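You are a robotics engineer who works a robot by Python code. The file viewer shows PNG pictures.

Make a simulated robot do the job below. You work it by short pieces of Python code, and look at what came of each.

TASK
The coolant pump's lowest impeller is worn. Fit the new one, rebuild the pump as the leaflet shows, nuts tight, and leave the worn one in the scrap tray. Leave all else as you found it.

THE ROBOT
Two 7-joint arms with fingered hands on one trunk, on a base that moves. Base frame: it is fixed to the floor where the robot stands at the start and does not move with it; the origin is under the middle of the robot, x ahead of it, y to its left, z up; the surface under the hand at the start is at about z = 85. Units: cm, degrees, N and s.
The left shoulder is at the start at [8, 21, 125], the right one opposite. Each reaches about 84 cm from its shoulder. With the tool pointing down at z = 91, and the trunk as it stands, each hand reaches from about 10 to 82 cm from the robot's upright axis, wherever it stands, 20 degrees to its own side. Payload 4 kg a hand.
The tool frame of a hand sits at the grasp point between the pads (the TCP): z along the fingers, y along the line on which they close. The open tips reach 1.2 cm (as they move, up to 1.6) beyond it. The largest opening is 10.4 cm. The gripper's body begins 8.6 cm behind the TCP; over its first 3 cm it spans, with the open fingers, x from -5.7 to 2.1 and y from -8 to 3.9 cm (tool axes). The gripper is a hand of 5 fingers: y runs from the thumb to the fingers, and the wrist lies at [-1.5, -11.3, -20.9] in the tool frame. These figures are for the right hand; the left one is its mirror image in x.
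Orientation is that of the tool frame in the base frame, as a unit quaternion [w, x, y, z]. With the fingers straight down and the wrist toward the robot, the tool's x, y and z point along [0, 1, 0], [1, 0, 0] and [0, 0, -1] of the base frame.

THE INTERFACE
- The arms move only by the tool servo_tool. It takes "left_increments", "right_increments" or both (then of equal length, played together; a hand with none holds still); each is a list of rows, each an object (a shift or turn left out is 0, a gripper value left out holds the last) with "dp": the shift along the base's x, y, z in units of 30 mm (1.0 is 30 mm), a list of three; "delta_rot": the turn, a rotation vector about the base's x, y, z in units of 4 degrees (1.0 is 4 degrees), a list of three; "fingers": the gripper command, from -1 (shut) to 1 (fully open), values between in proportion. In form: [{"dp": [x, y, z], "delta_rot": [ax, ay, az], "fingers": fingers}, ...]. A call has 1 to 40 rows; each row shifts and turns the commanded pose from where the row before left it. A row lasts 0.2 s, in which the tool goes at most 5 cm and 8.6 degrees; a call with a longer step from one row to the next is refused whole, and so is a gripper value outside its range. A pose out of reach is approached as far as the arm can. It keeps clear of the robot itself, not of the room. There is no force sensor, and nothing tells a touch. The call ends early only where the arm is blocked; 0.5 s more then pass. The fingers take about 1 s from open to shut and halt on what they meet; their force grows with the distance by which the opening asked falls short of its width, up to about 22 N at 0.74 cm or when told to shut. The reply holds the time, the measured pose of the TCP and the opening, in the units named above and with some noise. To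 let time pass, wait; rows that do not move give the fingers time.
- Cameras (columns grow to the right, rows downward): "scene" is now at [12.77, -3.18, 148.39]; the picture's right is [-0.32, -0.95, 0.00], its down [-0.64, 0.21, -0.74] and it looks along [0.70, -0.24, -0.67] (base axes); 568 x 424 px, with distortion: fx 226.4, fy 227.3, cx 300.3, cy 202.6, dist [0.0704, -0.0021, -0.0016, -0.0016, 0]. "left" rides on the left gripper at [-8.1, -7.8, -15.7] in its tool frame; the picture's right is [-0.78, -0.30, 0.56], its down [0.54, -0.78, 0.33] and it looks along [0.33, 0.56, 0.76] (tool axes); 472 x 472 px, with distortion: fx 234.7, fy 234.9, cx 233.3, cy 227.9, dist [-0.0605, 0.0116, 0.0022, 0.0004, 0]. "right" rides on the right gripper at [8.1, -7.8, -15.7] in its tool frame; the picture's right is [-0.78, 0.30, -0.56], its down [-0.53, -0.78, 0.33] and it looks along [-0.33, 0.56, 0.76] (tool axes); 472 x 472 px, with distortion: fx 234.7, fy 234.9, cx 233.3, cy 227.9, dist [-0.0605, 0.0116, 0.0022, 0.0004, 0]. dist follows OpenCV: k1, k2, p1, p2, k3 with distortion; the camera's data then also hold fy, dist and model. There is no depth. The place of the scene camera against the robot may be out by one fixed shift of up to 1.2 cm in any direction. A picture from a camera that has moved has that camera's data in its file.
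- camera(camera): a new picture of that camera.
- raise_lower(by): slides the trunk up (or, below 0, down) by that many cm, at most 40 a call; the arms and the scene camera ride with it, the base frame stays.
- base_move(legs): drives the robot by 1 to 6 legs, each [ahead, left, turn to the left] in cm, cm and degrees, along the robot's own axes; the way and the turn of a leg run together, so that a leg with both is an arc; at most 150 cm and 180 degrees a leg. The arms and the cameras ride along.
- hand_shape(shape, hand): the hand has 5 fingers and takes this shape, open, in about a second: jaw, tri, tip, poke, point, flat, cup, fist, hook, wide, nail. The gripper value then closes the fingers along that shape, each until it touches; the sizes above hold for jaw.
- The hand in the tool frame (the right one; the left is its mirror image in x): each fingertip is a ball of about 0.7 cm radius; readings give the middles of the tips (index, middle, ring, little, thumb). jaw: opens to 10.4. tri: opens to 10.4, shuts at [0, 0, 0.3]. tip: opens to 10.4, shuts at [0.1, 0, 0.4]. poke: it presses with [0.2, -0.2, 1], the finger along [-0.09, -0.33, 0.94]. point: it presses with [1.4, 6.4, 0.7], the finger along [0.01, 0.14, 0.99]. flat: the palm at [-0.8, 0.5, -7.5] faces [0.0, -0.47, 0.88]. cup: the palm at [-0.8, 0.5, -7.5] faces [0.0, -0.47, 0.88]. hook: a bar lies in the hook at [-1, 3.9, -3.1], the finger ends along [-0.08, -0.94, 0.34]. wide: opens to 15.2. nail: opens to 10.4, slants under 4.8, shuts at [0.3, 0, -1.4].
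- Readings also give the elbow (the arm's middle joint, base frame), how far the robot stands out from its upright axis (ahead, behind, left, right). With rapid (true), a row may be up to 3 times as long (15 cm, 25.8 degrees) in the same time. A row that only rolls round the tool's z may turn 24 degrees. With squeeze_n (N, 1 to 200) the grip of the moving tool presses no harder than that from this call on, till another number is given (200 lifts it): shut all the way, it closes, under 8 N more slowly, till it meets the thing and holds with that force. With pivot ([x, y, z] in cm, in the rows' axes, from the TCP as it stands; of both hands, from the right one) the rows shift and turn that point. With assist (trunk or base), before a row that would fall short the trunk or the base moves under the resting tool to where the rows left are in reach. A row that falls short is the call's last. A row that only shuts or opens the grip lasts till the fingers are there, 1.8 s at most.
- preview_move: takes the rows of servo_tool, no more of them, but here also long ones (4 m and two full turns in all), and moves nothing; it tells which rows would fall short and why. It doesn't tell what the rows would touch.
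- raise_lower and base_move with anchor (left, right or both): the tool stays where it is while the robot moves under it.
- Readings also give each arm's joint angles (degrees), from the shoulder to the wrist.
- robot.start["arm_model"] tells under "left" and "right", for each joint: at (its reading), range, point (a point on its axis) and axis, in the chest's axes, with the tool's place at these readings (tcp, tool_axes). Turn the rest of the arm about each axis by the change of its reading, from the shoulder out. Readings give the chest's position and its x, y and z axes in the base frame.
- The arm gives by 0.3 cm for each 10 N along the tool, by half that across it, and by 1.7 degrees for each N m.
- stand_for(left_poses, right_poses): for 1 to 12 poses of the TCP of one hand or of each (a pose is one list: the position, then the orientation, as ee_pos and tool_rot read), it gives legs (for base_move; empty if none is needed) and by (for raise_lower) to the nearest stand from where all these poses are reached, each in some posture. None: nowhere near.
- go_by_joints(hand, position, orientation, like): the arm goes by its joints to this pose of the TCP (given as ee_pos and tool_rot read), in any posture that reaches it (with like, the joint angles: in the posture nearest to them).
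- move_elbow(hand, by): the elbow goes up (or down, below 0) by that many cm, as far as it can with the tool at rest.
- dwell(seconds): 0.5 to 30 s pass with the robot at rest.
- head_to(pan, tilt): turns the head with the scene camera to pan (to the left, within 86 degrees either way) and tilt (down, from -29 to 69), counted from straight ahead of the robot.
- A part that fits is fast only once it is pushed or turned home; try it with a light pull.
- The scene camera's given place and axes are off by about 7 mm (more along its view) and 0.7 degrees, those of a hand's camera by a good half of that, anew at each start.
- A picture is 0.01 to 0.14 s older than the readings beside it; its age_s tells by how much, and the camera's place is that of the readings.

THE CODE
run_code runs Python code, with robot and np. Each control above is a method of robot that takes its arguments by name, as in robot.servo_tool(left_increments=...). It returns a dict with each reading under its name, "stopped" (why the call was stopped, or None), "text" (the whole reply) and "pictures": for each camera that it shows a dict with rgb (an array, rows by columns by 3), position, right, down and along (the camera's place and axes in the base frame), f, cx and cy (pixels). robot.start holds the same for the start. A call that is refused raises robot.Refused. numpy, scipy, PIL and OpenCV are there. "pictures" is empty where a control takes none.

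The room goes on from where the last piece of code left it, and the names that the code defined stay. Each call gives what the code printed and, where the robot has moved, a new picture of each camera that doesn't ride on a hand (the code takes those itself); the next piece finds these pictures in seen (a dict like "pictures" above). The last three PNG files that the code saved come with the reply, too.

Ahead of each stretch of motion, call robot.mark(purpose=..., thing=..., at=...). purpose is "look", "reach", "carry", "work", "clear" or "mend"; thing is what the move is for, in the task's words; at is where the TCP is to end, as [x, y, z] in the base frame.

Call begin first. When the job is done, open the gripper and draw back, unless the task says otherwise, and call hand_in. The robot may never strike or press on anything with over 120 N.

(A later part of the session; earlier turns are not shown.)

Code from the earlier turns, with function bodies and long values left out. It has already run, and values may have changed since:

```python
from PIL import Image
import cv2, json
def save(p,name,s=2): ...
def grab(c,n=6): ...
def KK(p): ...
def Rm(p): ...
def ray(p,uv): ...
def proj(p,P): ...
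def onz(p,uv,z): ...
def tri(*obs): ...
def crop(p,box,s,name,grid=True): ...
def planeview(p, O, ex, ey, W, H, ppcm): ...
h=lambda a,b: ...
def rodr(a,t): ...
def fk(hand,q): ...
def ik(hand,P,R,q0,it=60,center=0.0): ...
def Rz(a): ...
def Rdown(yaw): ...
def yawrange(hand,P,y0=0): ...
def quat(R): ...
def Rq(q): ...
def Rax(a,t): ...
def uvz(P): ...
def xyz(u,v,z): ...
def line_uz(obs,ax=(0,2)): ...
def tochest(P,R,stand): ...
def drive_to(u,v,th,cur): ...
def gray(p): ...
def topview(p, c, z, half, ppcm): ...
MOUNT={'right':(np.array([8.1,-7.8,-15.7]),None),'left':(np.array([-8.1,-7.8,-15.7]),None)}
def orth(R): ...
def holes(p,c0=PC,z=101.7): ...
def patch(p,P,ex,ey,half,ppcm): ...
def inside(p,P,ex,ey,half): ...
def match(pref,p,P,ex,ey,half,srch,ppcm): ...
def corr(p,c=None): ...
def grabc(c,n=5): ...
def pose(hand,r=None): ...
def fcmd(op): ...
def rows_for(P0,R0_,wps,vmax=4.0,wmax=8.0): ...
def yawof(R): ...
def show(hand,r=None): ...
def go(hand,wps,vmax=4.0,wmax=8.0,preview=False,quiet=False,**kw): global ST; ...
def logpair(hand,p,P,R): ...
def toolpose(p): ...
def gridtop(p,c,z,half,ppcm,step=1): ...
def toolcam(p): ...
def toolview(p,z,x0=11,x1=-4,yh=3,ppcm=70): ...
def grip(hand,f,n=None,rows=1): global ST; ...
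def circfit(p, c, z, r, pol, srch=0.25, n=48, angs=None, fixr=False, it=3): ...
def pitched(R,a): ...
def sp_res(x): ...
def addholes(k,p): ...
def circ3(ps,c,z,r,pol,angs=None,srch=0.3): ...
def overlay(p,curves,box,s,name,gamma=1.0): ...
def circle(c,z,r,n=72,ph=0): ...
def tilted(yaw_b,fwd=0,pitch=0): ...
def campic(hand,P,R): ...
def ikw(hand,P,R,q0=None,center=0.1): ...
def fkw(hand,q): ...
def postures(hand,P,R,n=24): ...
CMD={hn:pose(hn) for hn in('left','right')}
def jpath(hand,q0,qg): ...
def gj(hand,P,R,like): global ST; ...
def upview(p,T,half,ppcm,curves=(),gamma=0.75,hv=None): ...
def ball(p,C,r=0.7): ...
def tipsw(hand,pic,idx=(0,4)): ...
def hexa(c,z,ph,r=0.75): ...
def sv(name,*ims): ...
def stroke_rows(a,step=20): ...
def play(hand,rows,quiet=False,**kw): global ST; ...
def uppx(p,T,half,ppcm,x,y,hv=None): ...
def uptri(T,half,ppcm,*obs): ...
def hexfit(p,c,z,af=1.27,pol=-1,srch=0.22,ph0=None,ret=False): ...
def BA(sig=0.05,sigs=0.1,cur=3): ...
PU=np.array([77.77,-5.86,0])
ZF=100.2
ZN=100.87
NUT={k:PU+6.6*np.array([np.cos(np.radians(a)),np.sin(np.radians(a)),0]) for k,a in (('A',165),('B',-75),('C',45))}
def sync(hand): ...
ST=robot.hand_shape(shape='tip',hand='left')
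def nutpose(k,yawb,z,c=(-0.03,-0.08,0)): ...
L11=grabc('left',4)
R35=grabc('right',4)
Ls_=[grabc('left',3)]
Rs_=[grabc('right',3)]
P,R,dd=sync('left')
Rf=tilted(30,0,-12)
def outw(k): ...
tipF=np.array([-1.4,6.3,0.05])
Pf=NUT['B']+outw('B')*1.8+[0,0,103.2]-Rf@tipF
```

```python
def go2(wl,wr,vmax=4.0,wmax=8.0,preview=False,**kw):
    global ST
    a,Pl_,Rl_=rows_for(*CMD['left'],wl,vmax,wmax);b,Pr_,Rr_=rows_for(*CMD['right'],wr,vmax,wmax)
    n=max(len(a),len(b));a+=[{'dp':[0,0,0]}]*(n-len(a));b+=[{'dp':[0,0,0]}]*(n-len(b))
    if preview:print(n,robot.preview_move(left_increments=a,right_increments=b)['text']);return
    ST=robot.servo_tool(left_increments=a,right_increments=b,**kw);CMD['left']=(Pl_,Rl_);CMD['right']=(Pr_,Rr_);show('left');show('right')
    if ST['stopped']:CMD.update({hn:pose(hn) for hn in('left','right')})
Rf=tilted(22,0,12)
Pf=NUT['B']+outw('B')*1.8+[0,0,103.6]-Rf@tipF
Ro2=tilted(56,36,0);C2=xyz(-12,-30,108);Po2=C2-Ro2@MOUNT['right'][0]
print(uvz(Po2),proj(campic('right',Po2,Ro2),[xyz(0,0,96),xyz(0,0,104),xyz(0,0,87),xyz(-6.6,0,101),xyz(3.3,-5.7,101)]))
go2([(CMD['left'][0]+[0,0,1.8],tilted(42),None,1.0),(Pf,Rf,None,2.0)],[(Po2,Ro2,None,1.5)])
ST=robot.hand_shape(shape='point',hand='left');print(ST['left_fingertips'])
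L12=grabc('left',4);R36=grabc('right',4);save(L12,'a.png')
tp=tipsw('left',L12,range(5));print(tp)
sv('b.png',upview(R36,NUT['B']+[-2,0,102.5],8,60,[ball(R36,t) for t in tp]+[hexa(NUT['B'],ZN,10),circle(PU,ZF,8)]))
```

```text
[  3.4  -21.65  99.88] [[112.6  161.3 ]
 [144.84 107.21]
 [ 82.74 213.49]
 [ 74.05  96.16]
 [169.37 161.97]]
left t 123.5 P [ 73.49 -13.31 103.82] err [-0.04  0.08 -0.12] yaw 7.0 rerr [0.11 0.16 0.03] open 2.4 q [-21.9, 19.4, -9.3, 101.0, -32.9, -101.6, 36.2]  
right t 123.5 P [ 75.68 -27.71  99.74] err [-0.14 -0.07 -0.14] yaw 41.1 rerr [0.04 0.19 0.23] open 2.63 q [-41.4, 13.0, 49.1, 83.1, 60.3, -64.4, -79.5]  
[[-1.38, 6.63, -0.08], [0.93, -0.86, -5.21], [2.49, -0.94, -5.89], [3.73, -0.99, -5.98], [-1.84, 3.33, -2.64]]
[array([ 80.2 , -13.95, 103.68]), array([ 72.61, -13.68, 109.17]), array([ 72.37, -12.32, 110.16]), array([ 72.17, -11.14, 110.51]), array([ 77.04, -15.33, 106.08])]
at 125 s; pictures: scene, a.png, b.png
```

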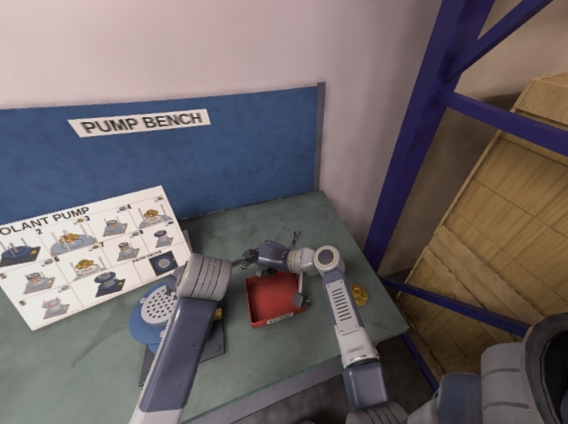

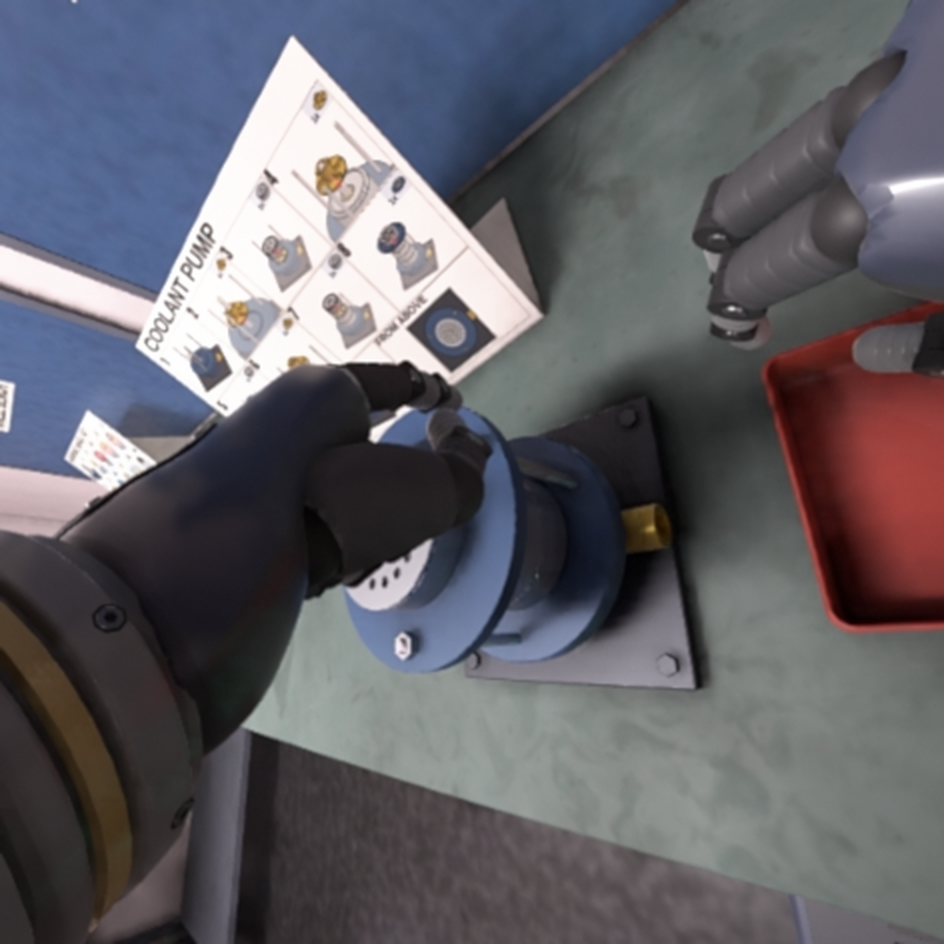

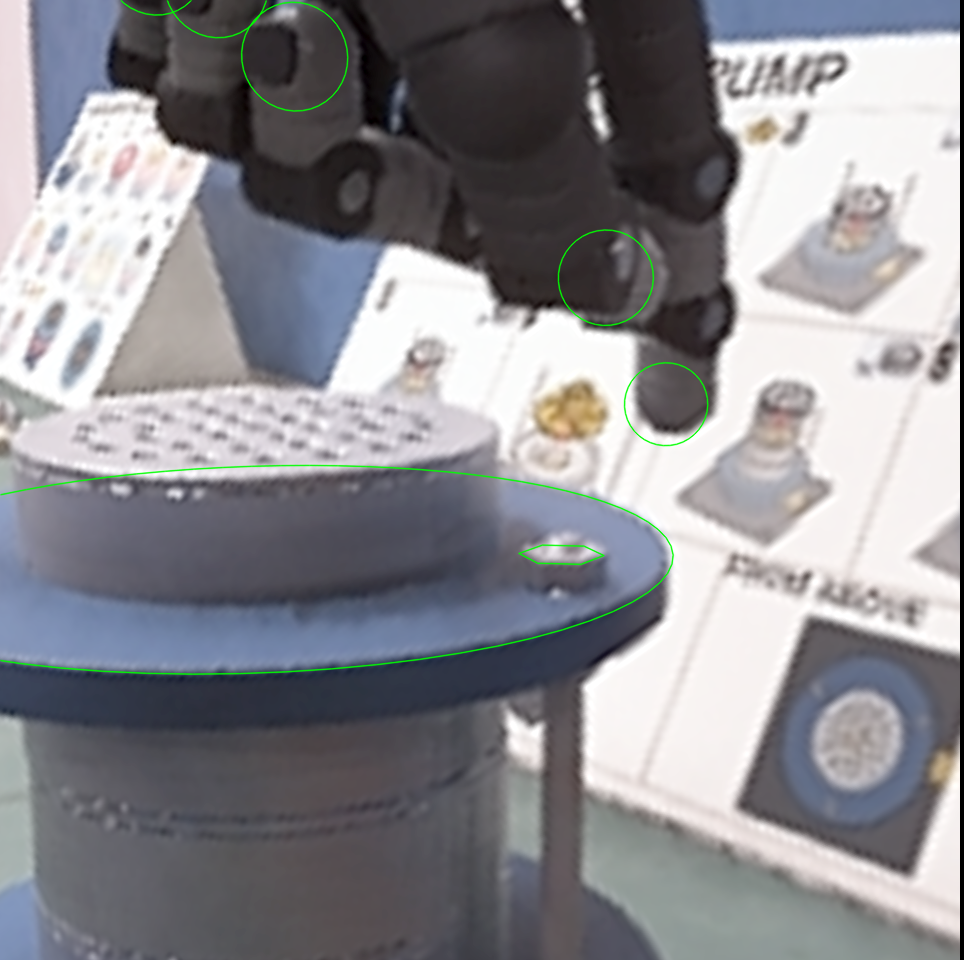

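```python
T=NUT['B']+[-2,0,102.5]
crop(L12,(200,170,260,230),12,'c.png')
P,R=toolpose(L12)
print(proj(L12,tp[0]))
CMD['left']=(P,CMD['left'][1])
tipF=np.array([-1.5,6.65,-0.2])
def orb(k,th,rho,z,R): 
    o=outw(k);return NUT[k]+Rz(th)@o*rho+[0,0,z]-R@tipF
robot.mark(purpose="work",thing="pump nut",at=[float(a) for a in orb('B',20,1.1,100.95,Rf)])
go('left',[(orb('B',20,1.85,102,Rf),Rf,None,1.0),(orb('B',20,1.85,100.95,Rf),Rf,None,0.55)])
print(sync('left')[2],ST['left_fingertips'][0])
R37=grabc('right',4);L13=grabc('left',3)
tp=tipsw('left',L13,[0])
sv('b.png',upview(R37,NUT['B']+[0,0,101.2],3,90,[ball(R37,t) for t in tp]),upview(L13,NUT['B']+[0,0,101.2],3,90,[ball(L13,t) for t in tp]+[hexa(NUT['B'],ZN,10)]))
```

```text
[[225.26 201.74]]
left t 126.2 P [ 73.89 -12.96 101.2 ] err [0.13 0.1  0.13] yaw 7.0 rerr [0.11 0.16 0.03] open 9.59 q [-21.2, 16.5, -9.0, 98.5, -32.7, -96.5, 38.4]  
[ 0.07 -0.01 -0.1 ] [-1.34, 6.24, 0.01]
at 126 s; pictures: scene, c.png, b.png
```

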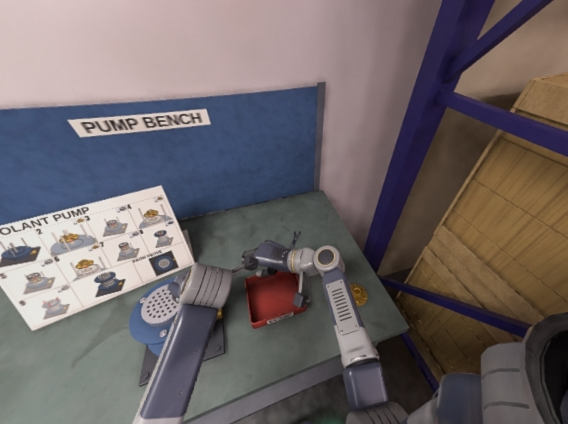

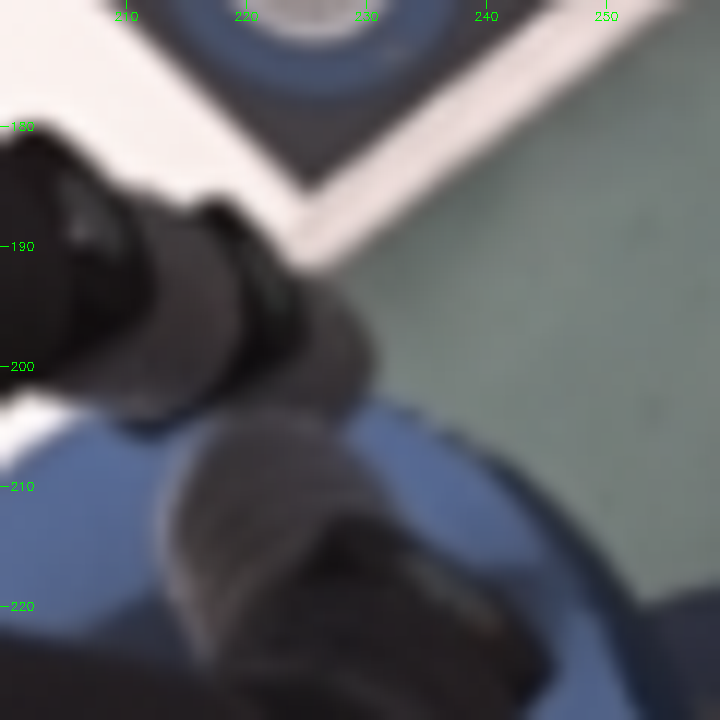

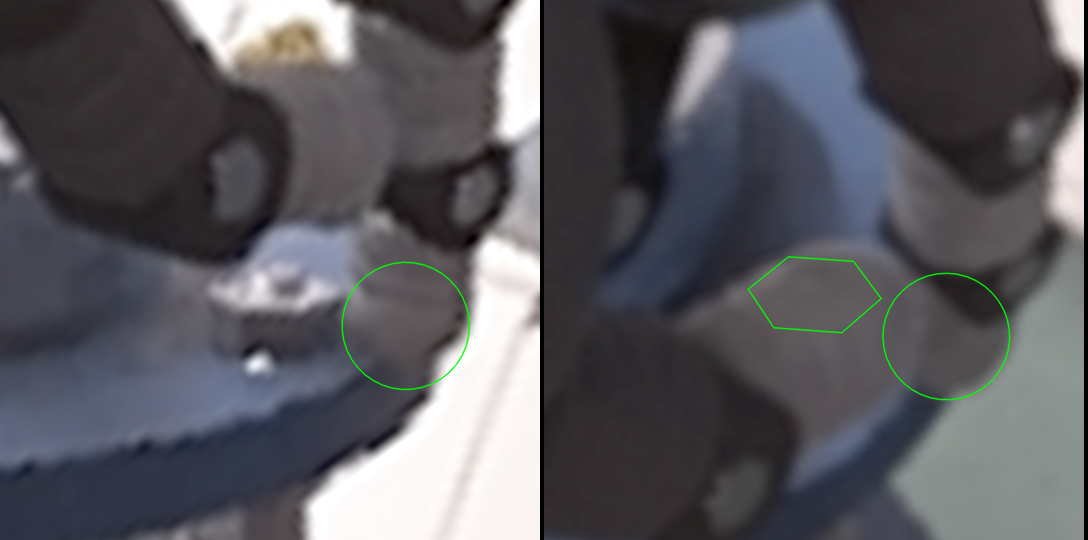

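```python
tipF=np.array([-1.36,6.27,-0.05])
P,R,dd=sync('left');print(P+R@tipF-NUT['B'])
CMD['left']=(P,CMD['left'][1])
ims=[];T=NUT['B']+[0,0,100.7]
go('left',[(orb('B',12,1.08,100.87,Rf),Rf,None,0.3)],quiet=True)
for i in range(5):
    if i: go('left',[(orb('B',12+8*i,1.08,100.87,Rf),Rf)],quiet=True)
    P,R,dd=sync('left');print(dd,ST['left_fingertips'][0])
    ims.append(upview(grabc('right',4),T,1.6,140,hv=1.0))
Image.fromarray(np.vstack([np.hstack(ims[:3]),np.hstack(ims[3:]+[upview(R37,T,1.6,140,hv=1.0)])])).save('a.png')
```

```text
[  0.74  -1.4  100.73]
[ 0.05 -0.05  0.04] [-1.52, 6.3, 0.02]
[0.13 0.14 0.05] [-1.26, 6.58, -0.06]
[ 0.15 -0.02  0.09] [-1.28, 6.37, -0.16]
[0.15 0.05 0.16] [-1.39, 6.35, -0.09]
[0.02 0.03 0.16] [-1.38, 6.21, 0.0]
at 130 s; pictures: scene, a.png
```

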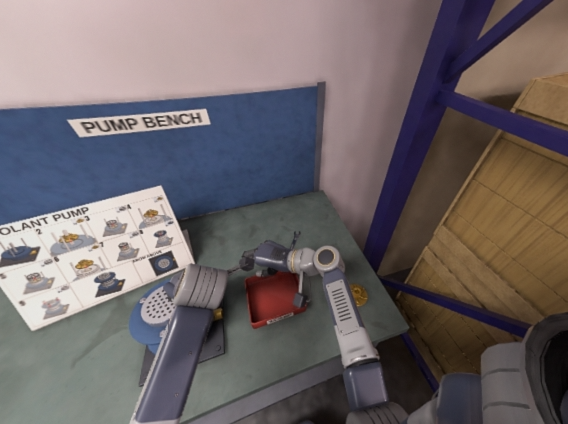

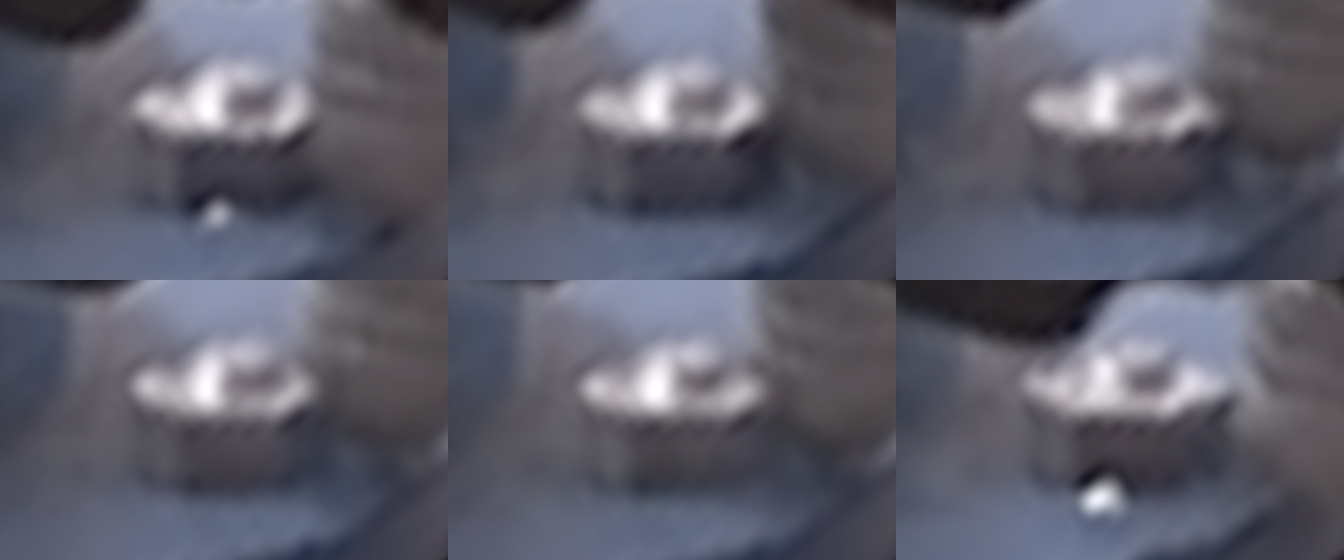

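```python
ims=[]
for i in range(6):
    go('left',[(orb('B',44+10*i,0.75,100.68,Rf),Rf)],quiet=True)
    P,R,dd=sync('left');print(dd,ST['left_fingertips'][0],P+R@np.array(ST['left_fingertips'][0])-NUT['B'])
    ims.append(upview(grabc('right',4),T,1.6,140,hv=1.2))
Image.fromarray(np.vstack([np.hstack(ims[:3]),np.hstack(ims[3:])])).save('a.png')
```

```text
[0.26 0.03 0.02] [-1.37, 6.37, -0.01] [  1.    -0.37 100.68]
[0.18 0.02 0.1 ] [-1.4, 6.3, -0.03] [  0.92  -0.31 100.77]
[ 0.1  -0.12  0.16] [-1.4, 6.3, -0.03] [  0.87  -0.33 100.83]
[ 0.26 -0.22  0.14] [-1.4, 6.3, -0.03] [  1.04  -0.31 100.82]
[0.38 0.1  0.13] [-1.3, 6.2, -0.09] [  1.05   0.28 100.88]
[0.21 0.31 0.14] [-1.31, 6.13, 0.09] [  0.78   0.66 100.72]
at 134 s; pictures: scene, a.png
```

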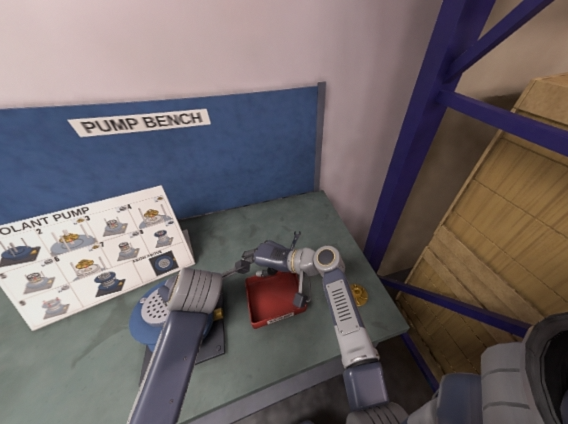

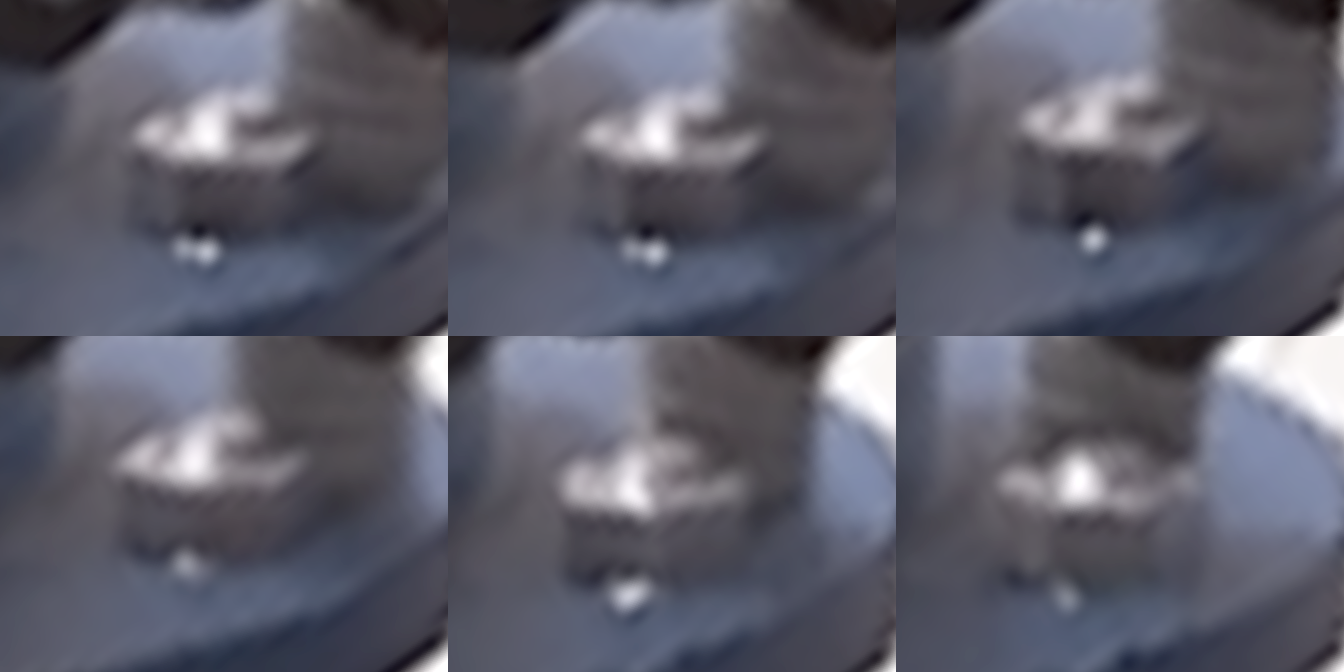

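```python
ims=[]
for i in range(6):
    go('left',[(orb('B',101+7*i,0.88,100.72,Rf),Rf)],quiet=True)
    P,R,dd=sync('left');x=P+R@np.array([-1.36,6.27,-0.05])-NUT['B'];print(dd,ST['left_fingertips'][0],x,np.hypot(*x[:2]),np.degrees(np.arctan2(x[1],x[0]))+75)
    ims.append(upview(grabc('right',4),T,1.6,140,hv=1.2))
Image.fromarray(np.vstack([np.hstack(ims[:3]),np.hstack(ims[3:])])).save('a.png')
```

```text
[0.12 0.17 0.22] [-1.39, 6.12, 0.17] [  0.92   0.61 100.96] 1.101889662488482 108.36322557929164
[0.2  0.34 0.17] [-1.4, 6.26, 0.01] [  0.95   0.88 100.9 ] 1.290502844099652 117.83359105455929
[0.25 0.18 0.17] [-1.4, 6.26, 0.01] [  0.93   0.78 100.9 ] 1.2128739126488628 115.04748310855786
[0.15 0.13 0.21] [-1.3, 6.3, -0.01] [  0.75   0.8  100.93] 1.0992929483018736 121.73281100959579
[0.27 0.1  0.21] [-1.37, 6.35, -0.12] [  0.79   0.83 100.94] 1.1438561230921742 121.61512864303934
[-0.05  0.18  0.21] [-1.33, 6.04, -0.03] [  0.38   0.98 100.93] 1.0547342808736428 143.92212605056406
at 138 s; pictures: scene, a.png
```

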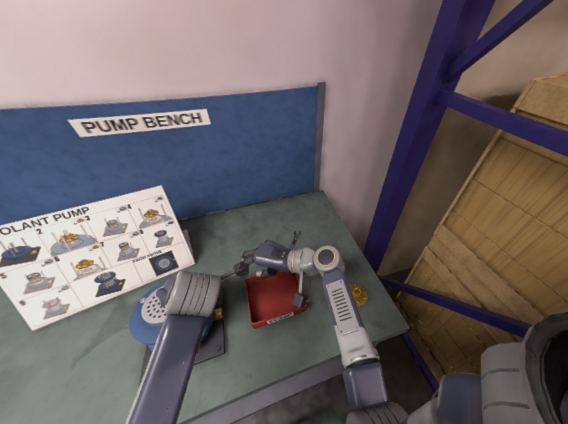

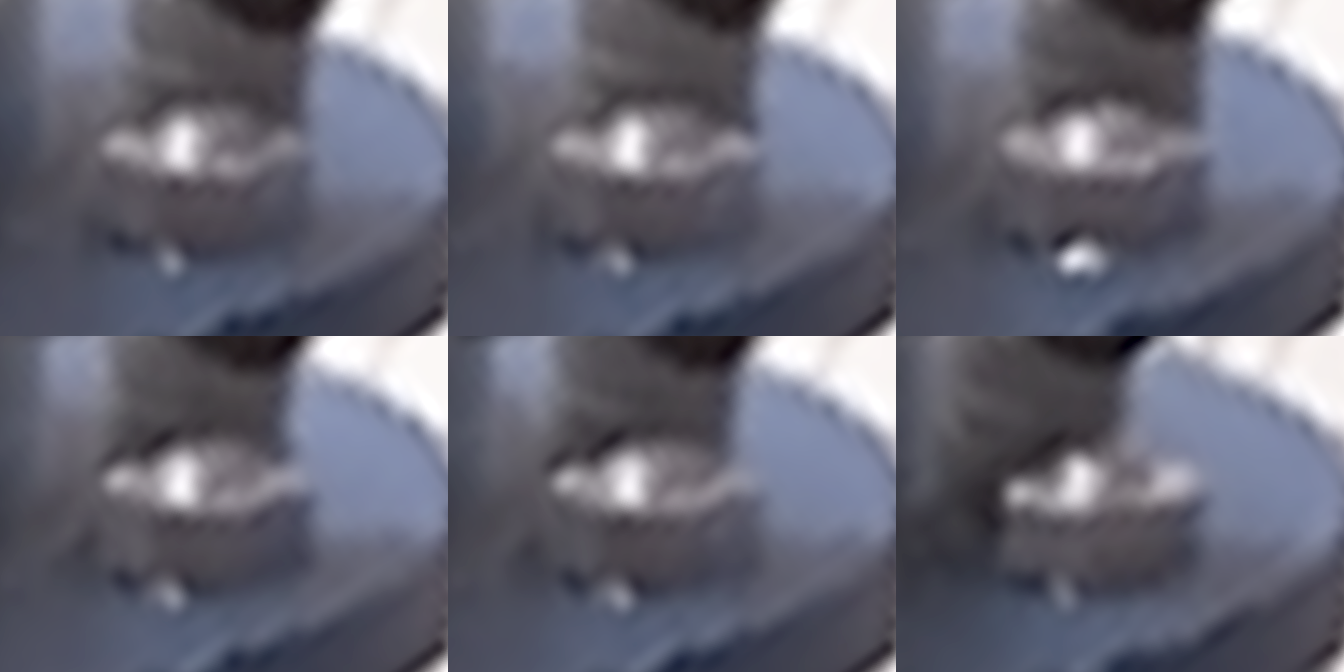

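```python
go('left',[(orb('B',130,1.35,101.0,Rf),Rf),(orb('B',130,1.2,102.1,Rf),Rf,None,0.6)])
R38=grabc('right',6);L14=grabc('left',4)
print(R38['position']-R36['position'])
T=NUT['B']+[0,0,100.7]
Image.fromarray(np.vstack([np.hstack([upview(p,T,2.2,120,[hexa(NUT['B'],ZN,10),circle(PU,ZF,8),circle(PU,ZF,4.7)],hv=1.6),upview(p,NUT['A']+[0,0,100.7],2.2,120,[hexa(NUT['A'],ZN,45),circle(PU,ZF,8)],hv=1.6)]) for p in (R36,R38)])).save('a.png')
save(L14,'b.png')
```

```text
left t 139.0 P [ 73.85 -10.48 102.42] err [0.07 0.21 0.09] yaw 7.0 rerr [-0.06  0.15  0.03] open 9.59 q [-18.8, 15.0, -7.7, 103.2, -32.1, -97.3, 33.6]  
[-0.09  0.09 -0.05]
at 139 s; pictures: scene, a.png, b.png
```

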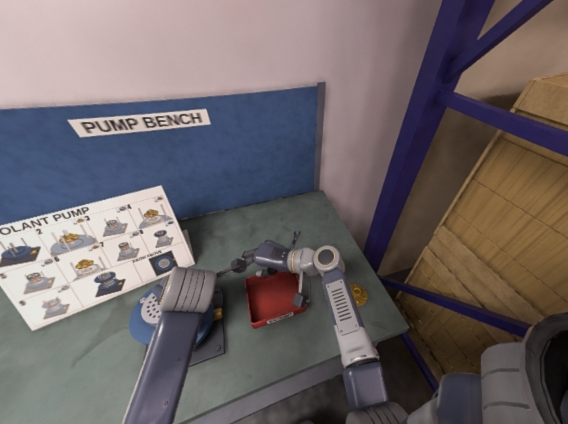

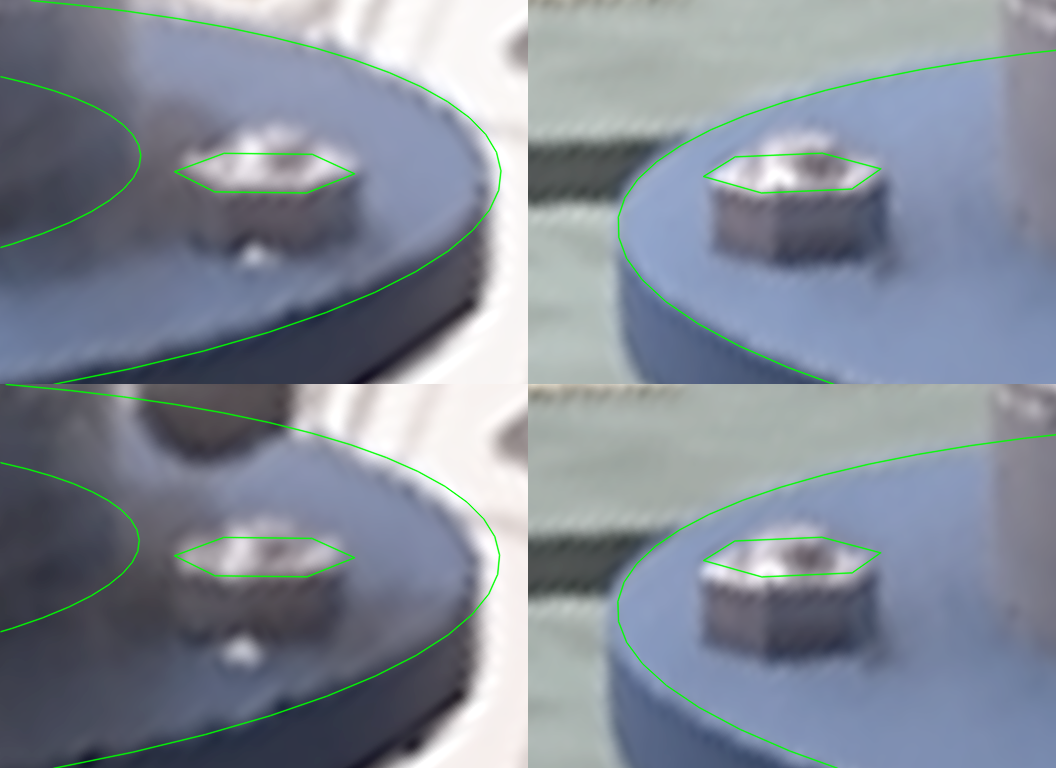

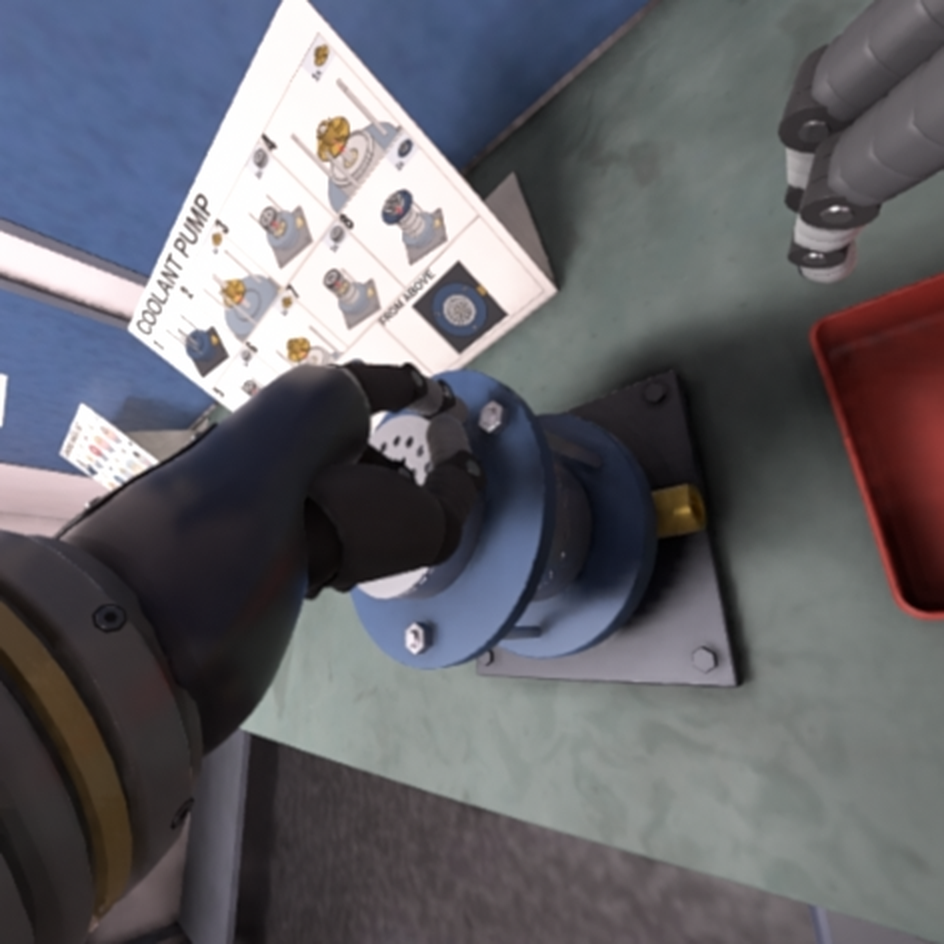

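```python
print(hexfit(L14,NUT['B'],ZN))
def roll_wps(k,R,z0,z1,sgn=1,rho=0.88,a0=-128,a1=134,n=12,zup=None):
    zup=zup or max(z0,z1)+1.3
    w=[(orb(k,sgn*a0,1.5,zup,R),R,None,1.2),(orb(k,sgn*a0,1.5,z0,R),R,None,0.7),(orb(k,sgn*a0,rho,z0,R),R)]
    for i in range(1,n+1): w.append((orb(k,sgn*(a0+(a1-a0)*i/n),rho,z0+(z1-z0)*i/n,R),R))
    w+=[(orb(k,sgn*a1,1.45,z1+0.1,R),R),(orb(k,sgn*(a1-5),1.3,zup,R),R,None,0.7)]
    return w
def obs(n=5):
    p=grabc('right',n)
    for k in('position','right','down','along'):p[k]=OBSP[k]
    return p
OBSP=dict(R36)
go('left',roll_wps('B',Rf,100.78,100.85))
R39=obs();L15=grabc('left',4);print(hexfit(L15,NUT['B'],ZN+0.1))
for k in('position','right','down','along'):R38[k]=OBSP[k]
def nutview(p,k,**kw): return upview(p,NUT[k]+[0,0,100.9],1.5,140,hv=1.2,**kw)
sv('a.png',*[nutview(p,'B') for p in (R36,R38,R39)])
sv('b.png',*[topview(p,NUT['B'],ZN,1.5,120) for p in (L14,L15)])
```

```text
(array([ 79.42, -12.18, 100.87]), np.float64(31.4), np.float64(1.371), 0.01)
left t 144.2 P [ 73.75 -10.55 102.53] err [-0.11  0.07  0.15] yaw 7.0 rerr [-0.13  0.07  0.02] open 9.59 q [-18.9, 15.2, -7.8, 103.5, -32.2, -97.8, 33.6]  
(array([ 79.48, -12.26, 100.97]), np.float64(12.1), np.float64(1.369), 0.006)
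at 144 s; pictures: scene, a.png, b.png
```

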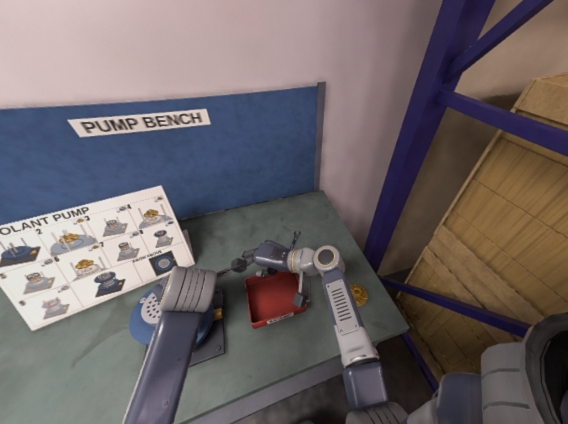

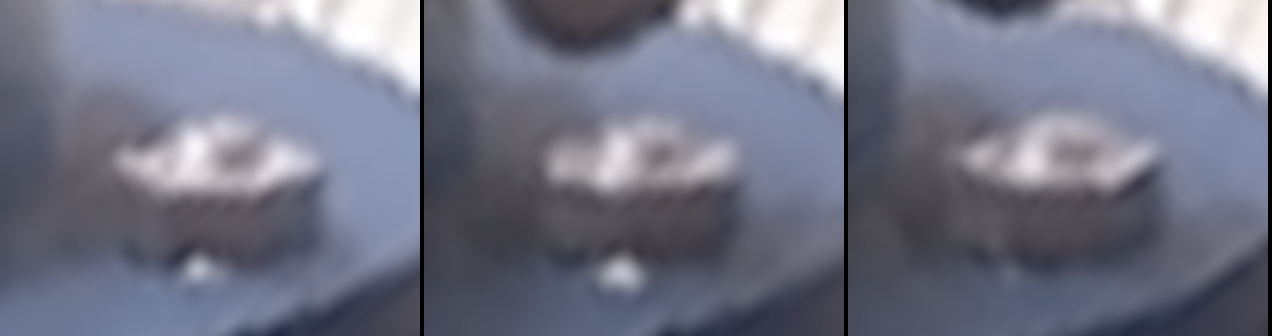

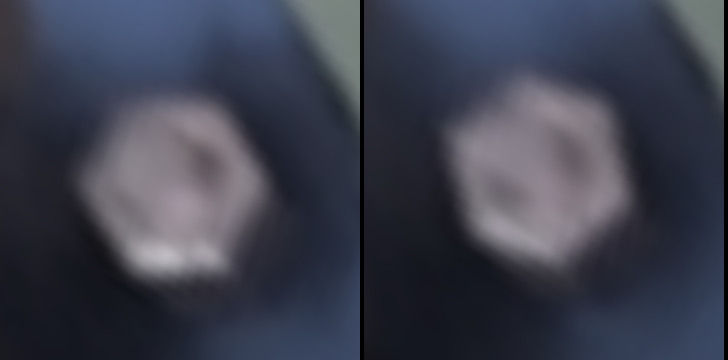

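```python
def regshift(pa,pb,T,half=2.0,hv=1.2,srch=0.5,ppcm=40):
    a=upview(pa,T,half,ppcm,hv=hv).astype(np.float32).mean(2);b=upview(pb,T,half+srch,ppcm,hv=hv+srch).astype(np.float32).mean(2)
    hp=lambda x:cv2.GaussianBlur(x,(0,0),2)-cv2.GaussianBlur(x,(0,0),14)
    m=cv2.matchTemplate(hp(b),hp(a),cv2.TM_CCOEFF_NORMED);j,i=np.unravel_index(m.argmax(),m.shape)
    if not(0<i<m.shape[1]-1 and 0<j<m.shape[0]-1):return None
    di=0.5*(m[j,i-1]-m[j,i+1])/(m[j,i-1]-2*m[j,i]+m[j,i+1]);dj=0.5*(m[j-1,i]-m[j+1,i])/(m[j-1,i]-2*m[j,i]+m[j+1,i])
    return np.round([(i+di)/ppcm-srch,-((j+dj)/ppcm-srch),m[j,i]],3)
for p in (R38,R39):
    print('A',regshift(R36,p,NUT['A']+[0,0,100.5]).tolist(),'rim',regshift(R36,p,NUT['B']+outw('B')*1.4+[0,0,99.4],1.2,0.8).tolist(),'B',regshift(R36,p,NUT['B']+[0,0,100.75],0.9,0.45).tolist())
sv('a.png',*[upview(p,NUT['B']+[0,0,100.6],1.2,200,hv=1.0,gamma=0.6) for p in (R36,R39)])
```

```text
A [-0.003, -0.004, 0.983] rim [-0.007, -0.016, 0.985] B [0.017, 0.018, 0.964]
A [-0.071, 0.018, 0.976] rim [-0.032, 0.029, 0.976] B [-0.037, 0.043, 0.956]
at 144 s; pictures: a.png
```

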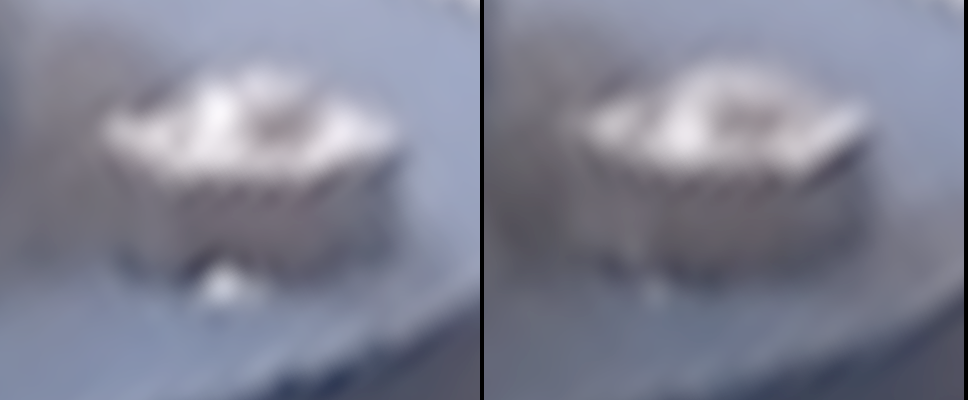

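```python
w=roll_wps('B',Rf,100.62,100.62,rho=0.62,n=12,zup=102.1)
go('left',w[:3],quiet=True)
ims=[]
for i in range(12):
    go('left',w[3+i:4+i],quiet=True)
    P,R,dd=sync('left');x=P+R@tipF-NUT['B'];f=np.array(ST['left_fingertips'][0]);x2=P+R@f-NUT['B']
    print(i,'cmd %.0f'%(-128+262*(i+1)/12),dd,f,'rho %.2f th %.0f z %.2f'%(np.hypot(*x2[:2]),(np.degrees(np.arctan2(x2[1],x2[0]))+75+180)%360-180,x2[2]))
    ims.append(upview(obs(3),NUT['B']+[0,0,100.9],1.9,95,hv=1.3,gamma=0.6))
go('left',w[15:])
R40=obs();L16=grabc('left',4);print(hexfit(L16,NUT['B'],ZN+0.1))
Image.fromarray(np.vstack([np.hstack(ims[i:i+4]) for i in (0,4,8)])).save('a.png')
def rise(p,k='B',ref=None):
    ref=ref or R36
    print('A',regshift(ref,p,NUT['A']+[0,0,100.5]).tolist(),'rim',regshift(ref,p,NUT['B']+outw('B')*1.4+[0,0,99.4],1.2,0.8).tolist(),'B',regshift(ref,p,NUT['B']+[0,0,100.75],0.9,0.45,srch=0.9))
rise(R40)
sv('b.png',*[upview(p,NUT['B']+[0,0,100.6],1.2,200,hv=1.0,gamma=0.6) for p in (R36,R40)])
```

```text
0 cmd -106 [-0.45  0.16  0.33] [-1.32  5.87  0.14] rho 1.49 th -115 z 100.81
1 cmd -84 [-0.41  0.22  0.3 ] [-1.27  6.02  0.07] rho 1.26 th -112 z 100.84
2 cmd -62 [-0.53  0.28  0.34] [-1.27  6.02  0.07] rho 1.24 th -106 z 100.88
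3 cmd -41 [-0.69  0.25  0.34] [-1.28  5.84  0.09] rho 1.40 th -98 z 100.85
4 cmd -19 [-0.92  0.26  0.38] [-1.27  5.86  0.15] rho 1.39 th -97 z 100.84
5 cmd 3 [-1.06  0.16  0.44] [-1.41  5.83  0.28] rho 1.36 th -88 z 100.72
6 cmd 25 [-0.09 -0.    0.26] [-1.61  6.85 -0.25] rho 1.14 th 38 z 101.02
7 cmd 47 [-0.03 -0.06  0.39] [-1.41  6.7  -0.2 ] rho 1.04 th 51 z 101.19
8 cmd 68 [ 0.1  -0.11  0.5 ] [-1.46  6.5  -0.03] rho 1.00 th 58 z 101.16
9 cmd 90 [ 0.22 -0.04  0.67] [-1.17  5.97  0.07] rho 0.58 th 106 z 101.35
10 cmd 112 [0.1  0.19 0.58] [-1.32  6.06  0.08] rho 0.73 th 133 z 101.21
11 cmd 134 [0.16 0.03 0.69] [-1.47  6.14 -0.01] rho 0.59 th 127 z 101.37
left t 156.0 P [ 74.04 -10.45 102.5 ] err [0.18 0.17 0.17] yaw 7.1 rerr [0.03 0.23 0.12] open 9.62 q [-18.7, 15.3, -7.7, 103.2, -32.1, -97.5, 33.4]  
(array([ 79.51, -12.3 , 100.97]), np.float64(18.3), np.float64(1.38), 0.009)
A [0.004, -0.003, 0.982] rim [0.009, -0.034, 0.974] B [0.03 0.04 0.95]
at 156 s; pictures: scene, a.png, b.png
```

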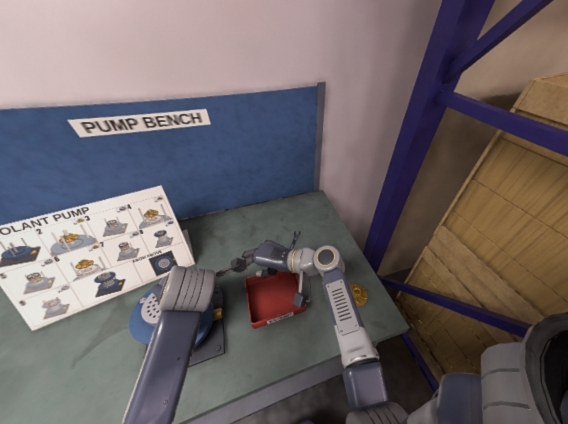

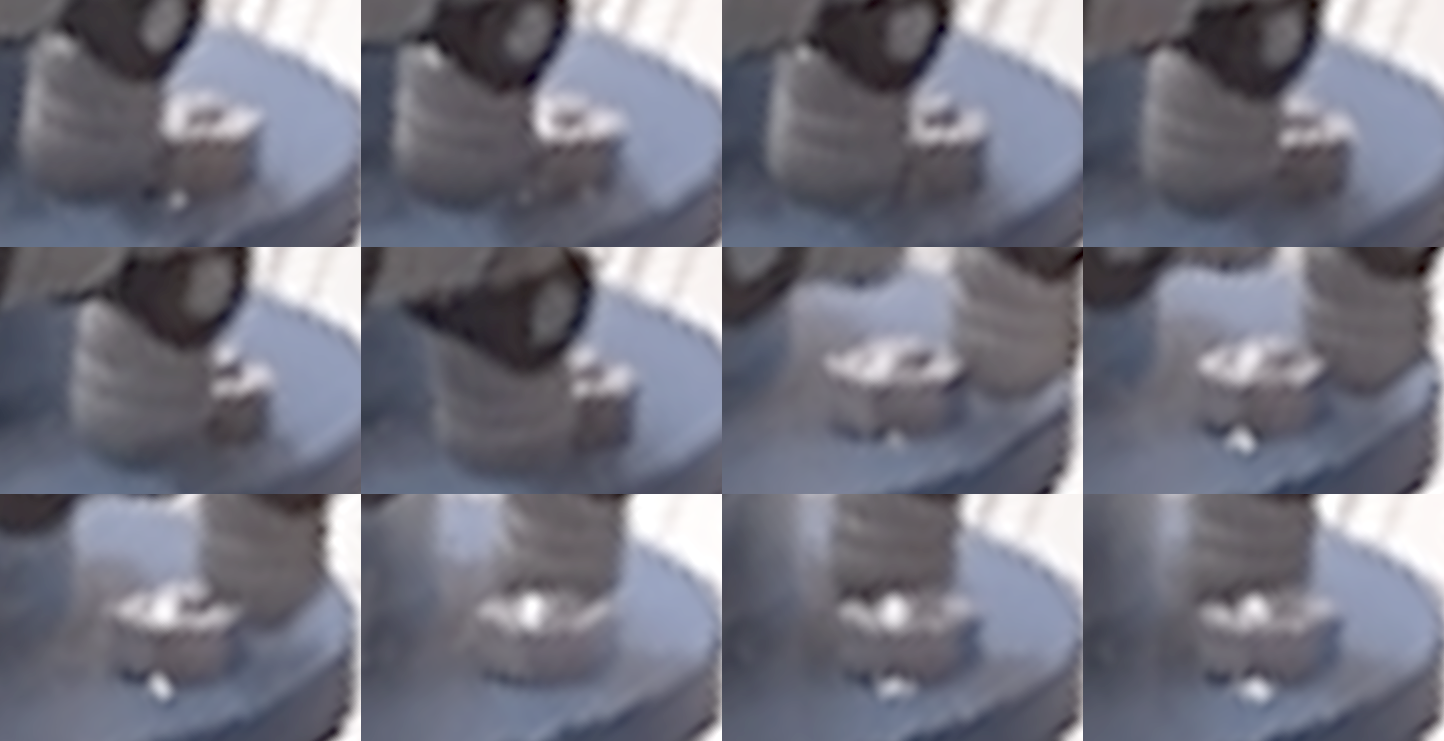

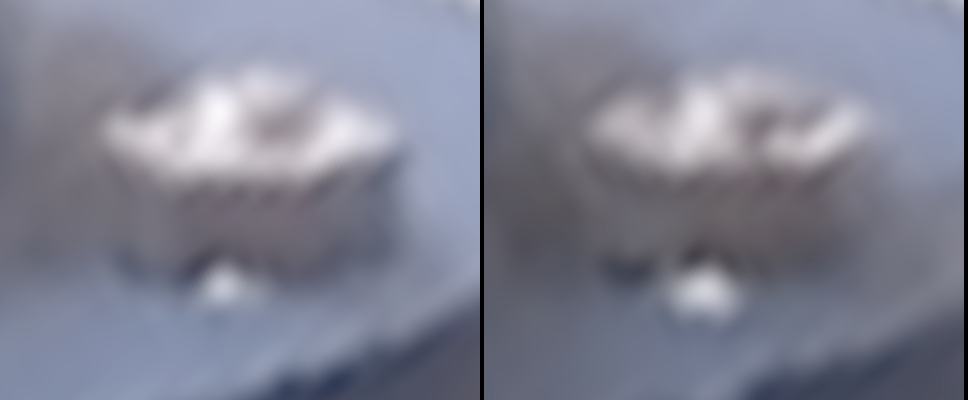

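```python
def nutpose(k,yawb,z,c=(-0.25,-0.1,0)):
    R=tilted(yawb);return NUT[k]+[0,0,z]-R@np.array(c),R
for k,y in (('C',-30),('B',-150),('A',90)):
    for dy in (-30,30):
        print(k,y+dy,ikw('left',*nutpose(k,y+dy,99.6),[-10,25,-10,90,-20,-90,y+dy+10],0.05))
robot.mark(purpose="reach",thing="pump nut",at=[82.4,-1.2,99.6])
go('left',[(CMD['left'][0]+[0,0,3.2],tilted(15,0,8),None,1.6),nutpose('C',-30,104.5)],vmax=2.5)
ST=robot.hand_shape(shape='nail',hand='left')
go('left',[(*nutpose('C',-30,103.8),fcmd(2.3),0.14),(*nutpose('C',-30,100.6),None,1.1)])
L17=grabc('left',4);R41=obs();print(hexfit(L17,NUT['C'],ZN),toolpose(L17)[0]-CMD['left'][0],ST['left_fingertips'])
sv('a.png',upview(L17,NUT['C']+[0,0,101.2],4.5,70,gamma=0.6),upview(R41,NUT['C']+[0,0,102],6,52,gamma=0.6))
```

```text
C -60 (array([ 24.,  33.,  -5.,  73.,  39., -96., -72.]), np.float64(0.01), array([-27.86,   6.77, 110.46]), array([ -1.15,  16.23, 120.53]))
C 0 (array([ 11.,  16.,  -0.,  96.,   7., -76., -11.]), np.float64(0.0), array([-34.79,   1.91, 107.41]), array([ -8.29,   7.36, 120.53]))
B -180 (array([   2.,   76., -102.,   22.,  108., -107., -160.]), np.float64(0.05), array([-11.95,   4.08, 129.89]), array([ 14.14,  -7.57, 120.56]))
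B -120 (array([  18.,   54.,  -43.,   46.,   69., -103., -105.]), np.float64(0.02), array([-19.18,   9.49, 118.12]), array([ 10.09,   3.05, 120.52]))
A 60 (array([ -20.,    7.,   -0.,  106.,  -37., -103.,   68.]), np.float64(0.01), array([-39.28,   0.03, 106.78]), array([-14.1 ,  -8.96, 120.52]))
A 120 (array([-61.,  53.,  82.,  81., -89., -99.,  99.]), np.float64(0.01), array([-30.98, -21.17, 118.68]), array([ -2.85, -10.73, 120.52]))
left t 158.2 P [ 82.91  -1.02 104.67] err [0.23 0.07 0.17] yaw -45.2 rerr [ 0.11  0.04 -0.18] open 9.62 q [12.1, 27.3, 8.6, 92.5, 24.2, -94.3, -44.3]  
left t 161.3 P [ 82.88  -1.08 100.71] err [0.2  0.01 0.11] yaw -45.1 rerr [-0.04  0.11 -0.08] open 2.22 q [12.0, 23.7, 8.7, 88.8, 24.7, -87.7, -47.2]  
(array([ 82.25,  -1.23, 100.87]), np.float64(48.2), np.float64(1.354), 0.009) [ 0.02 -0.02  0.18] [[-0.23, 1.84, -1.48], [0.93, -0.4, -4.75], [2.5, -0.72, -5.58], [3.7, -0.77, -6.17], [-0.19, -1.93, -1.51]]
at 161 s; pictures: scene, a.png
```

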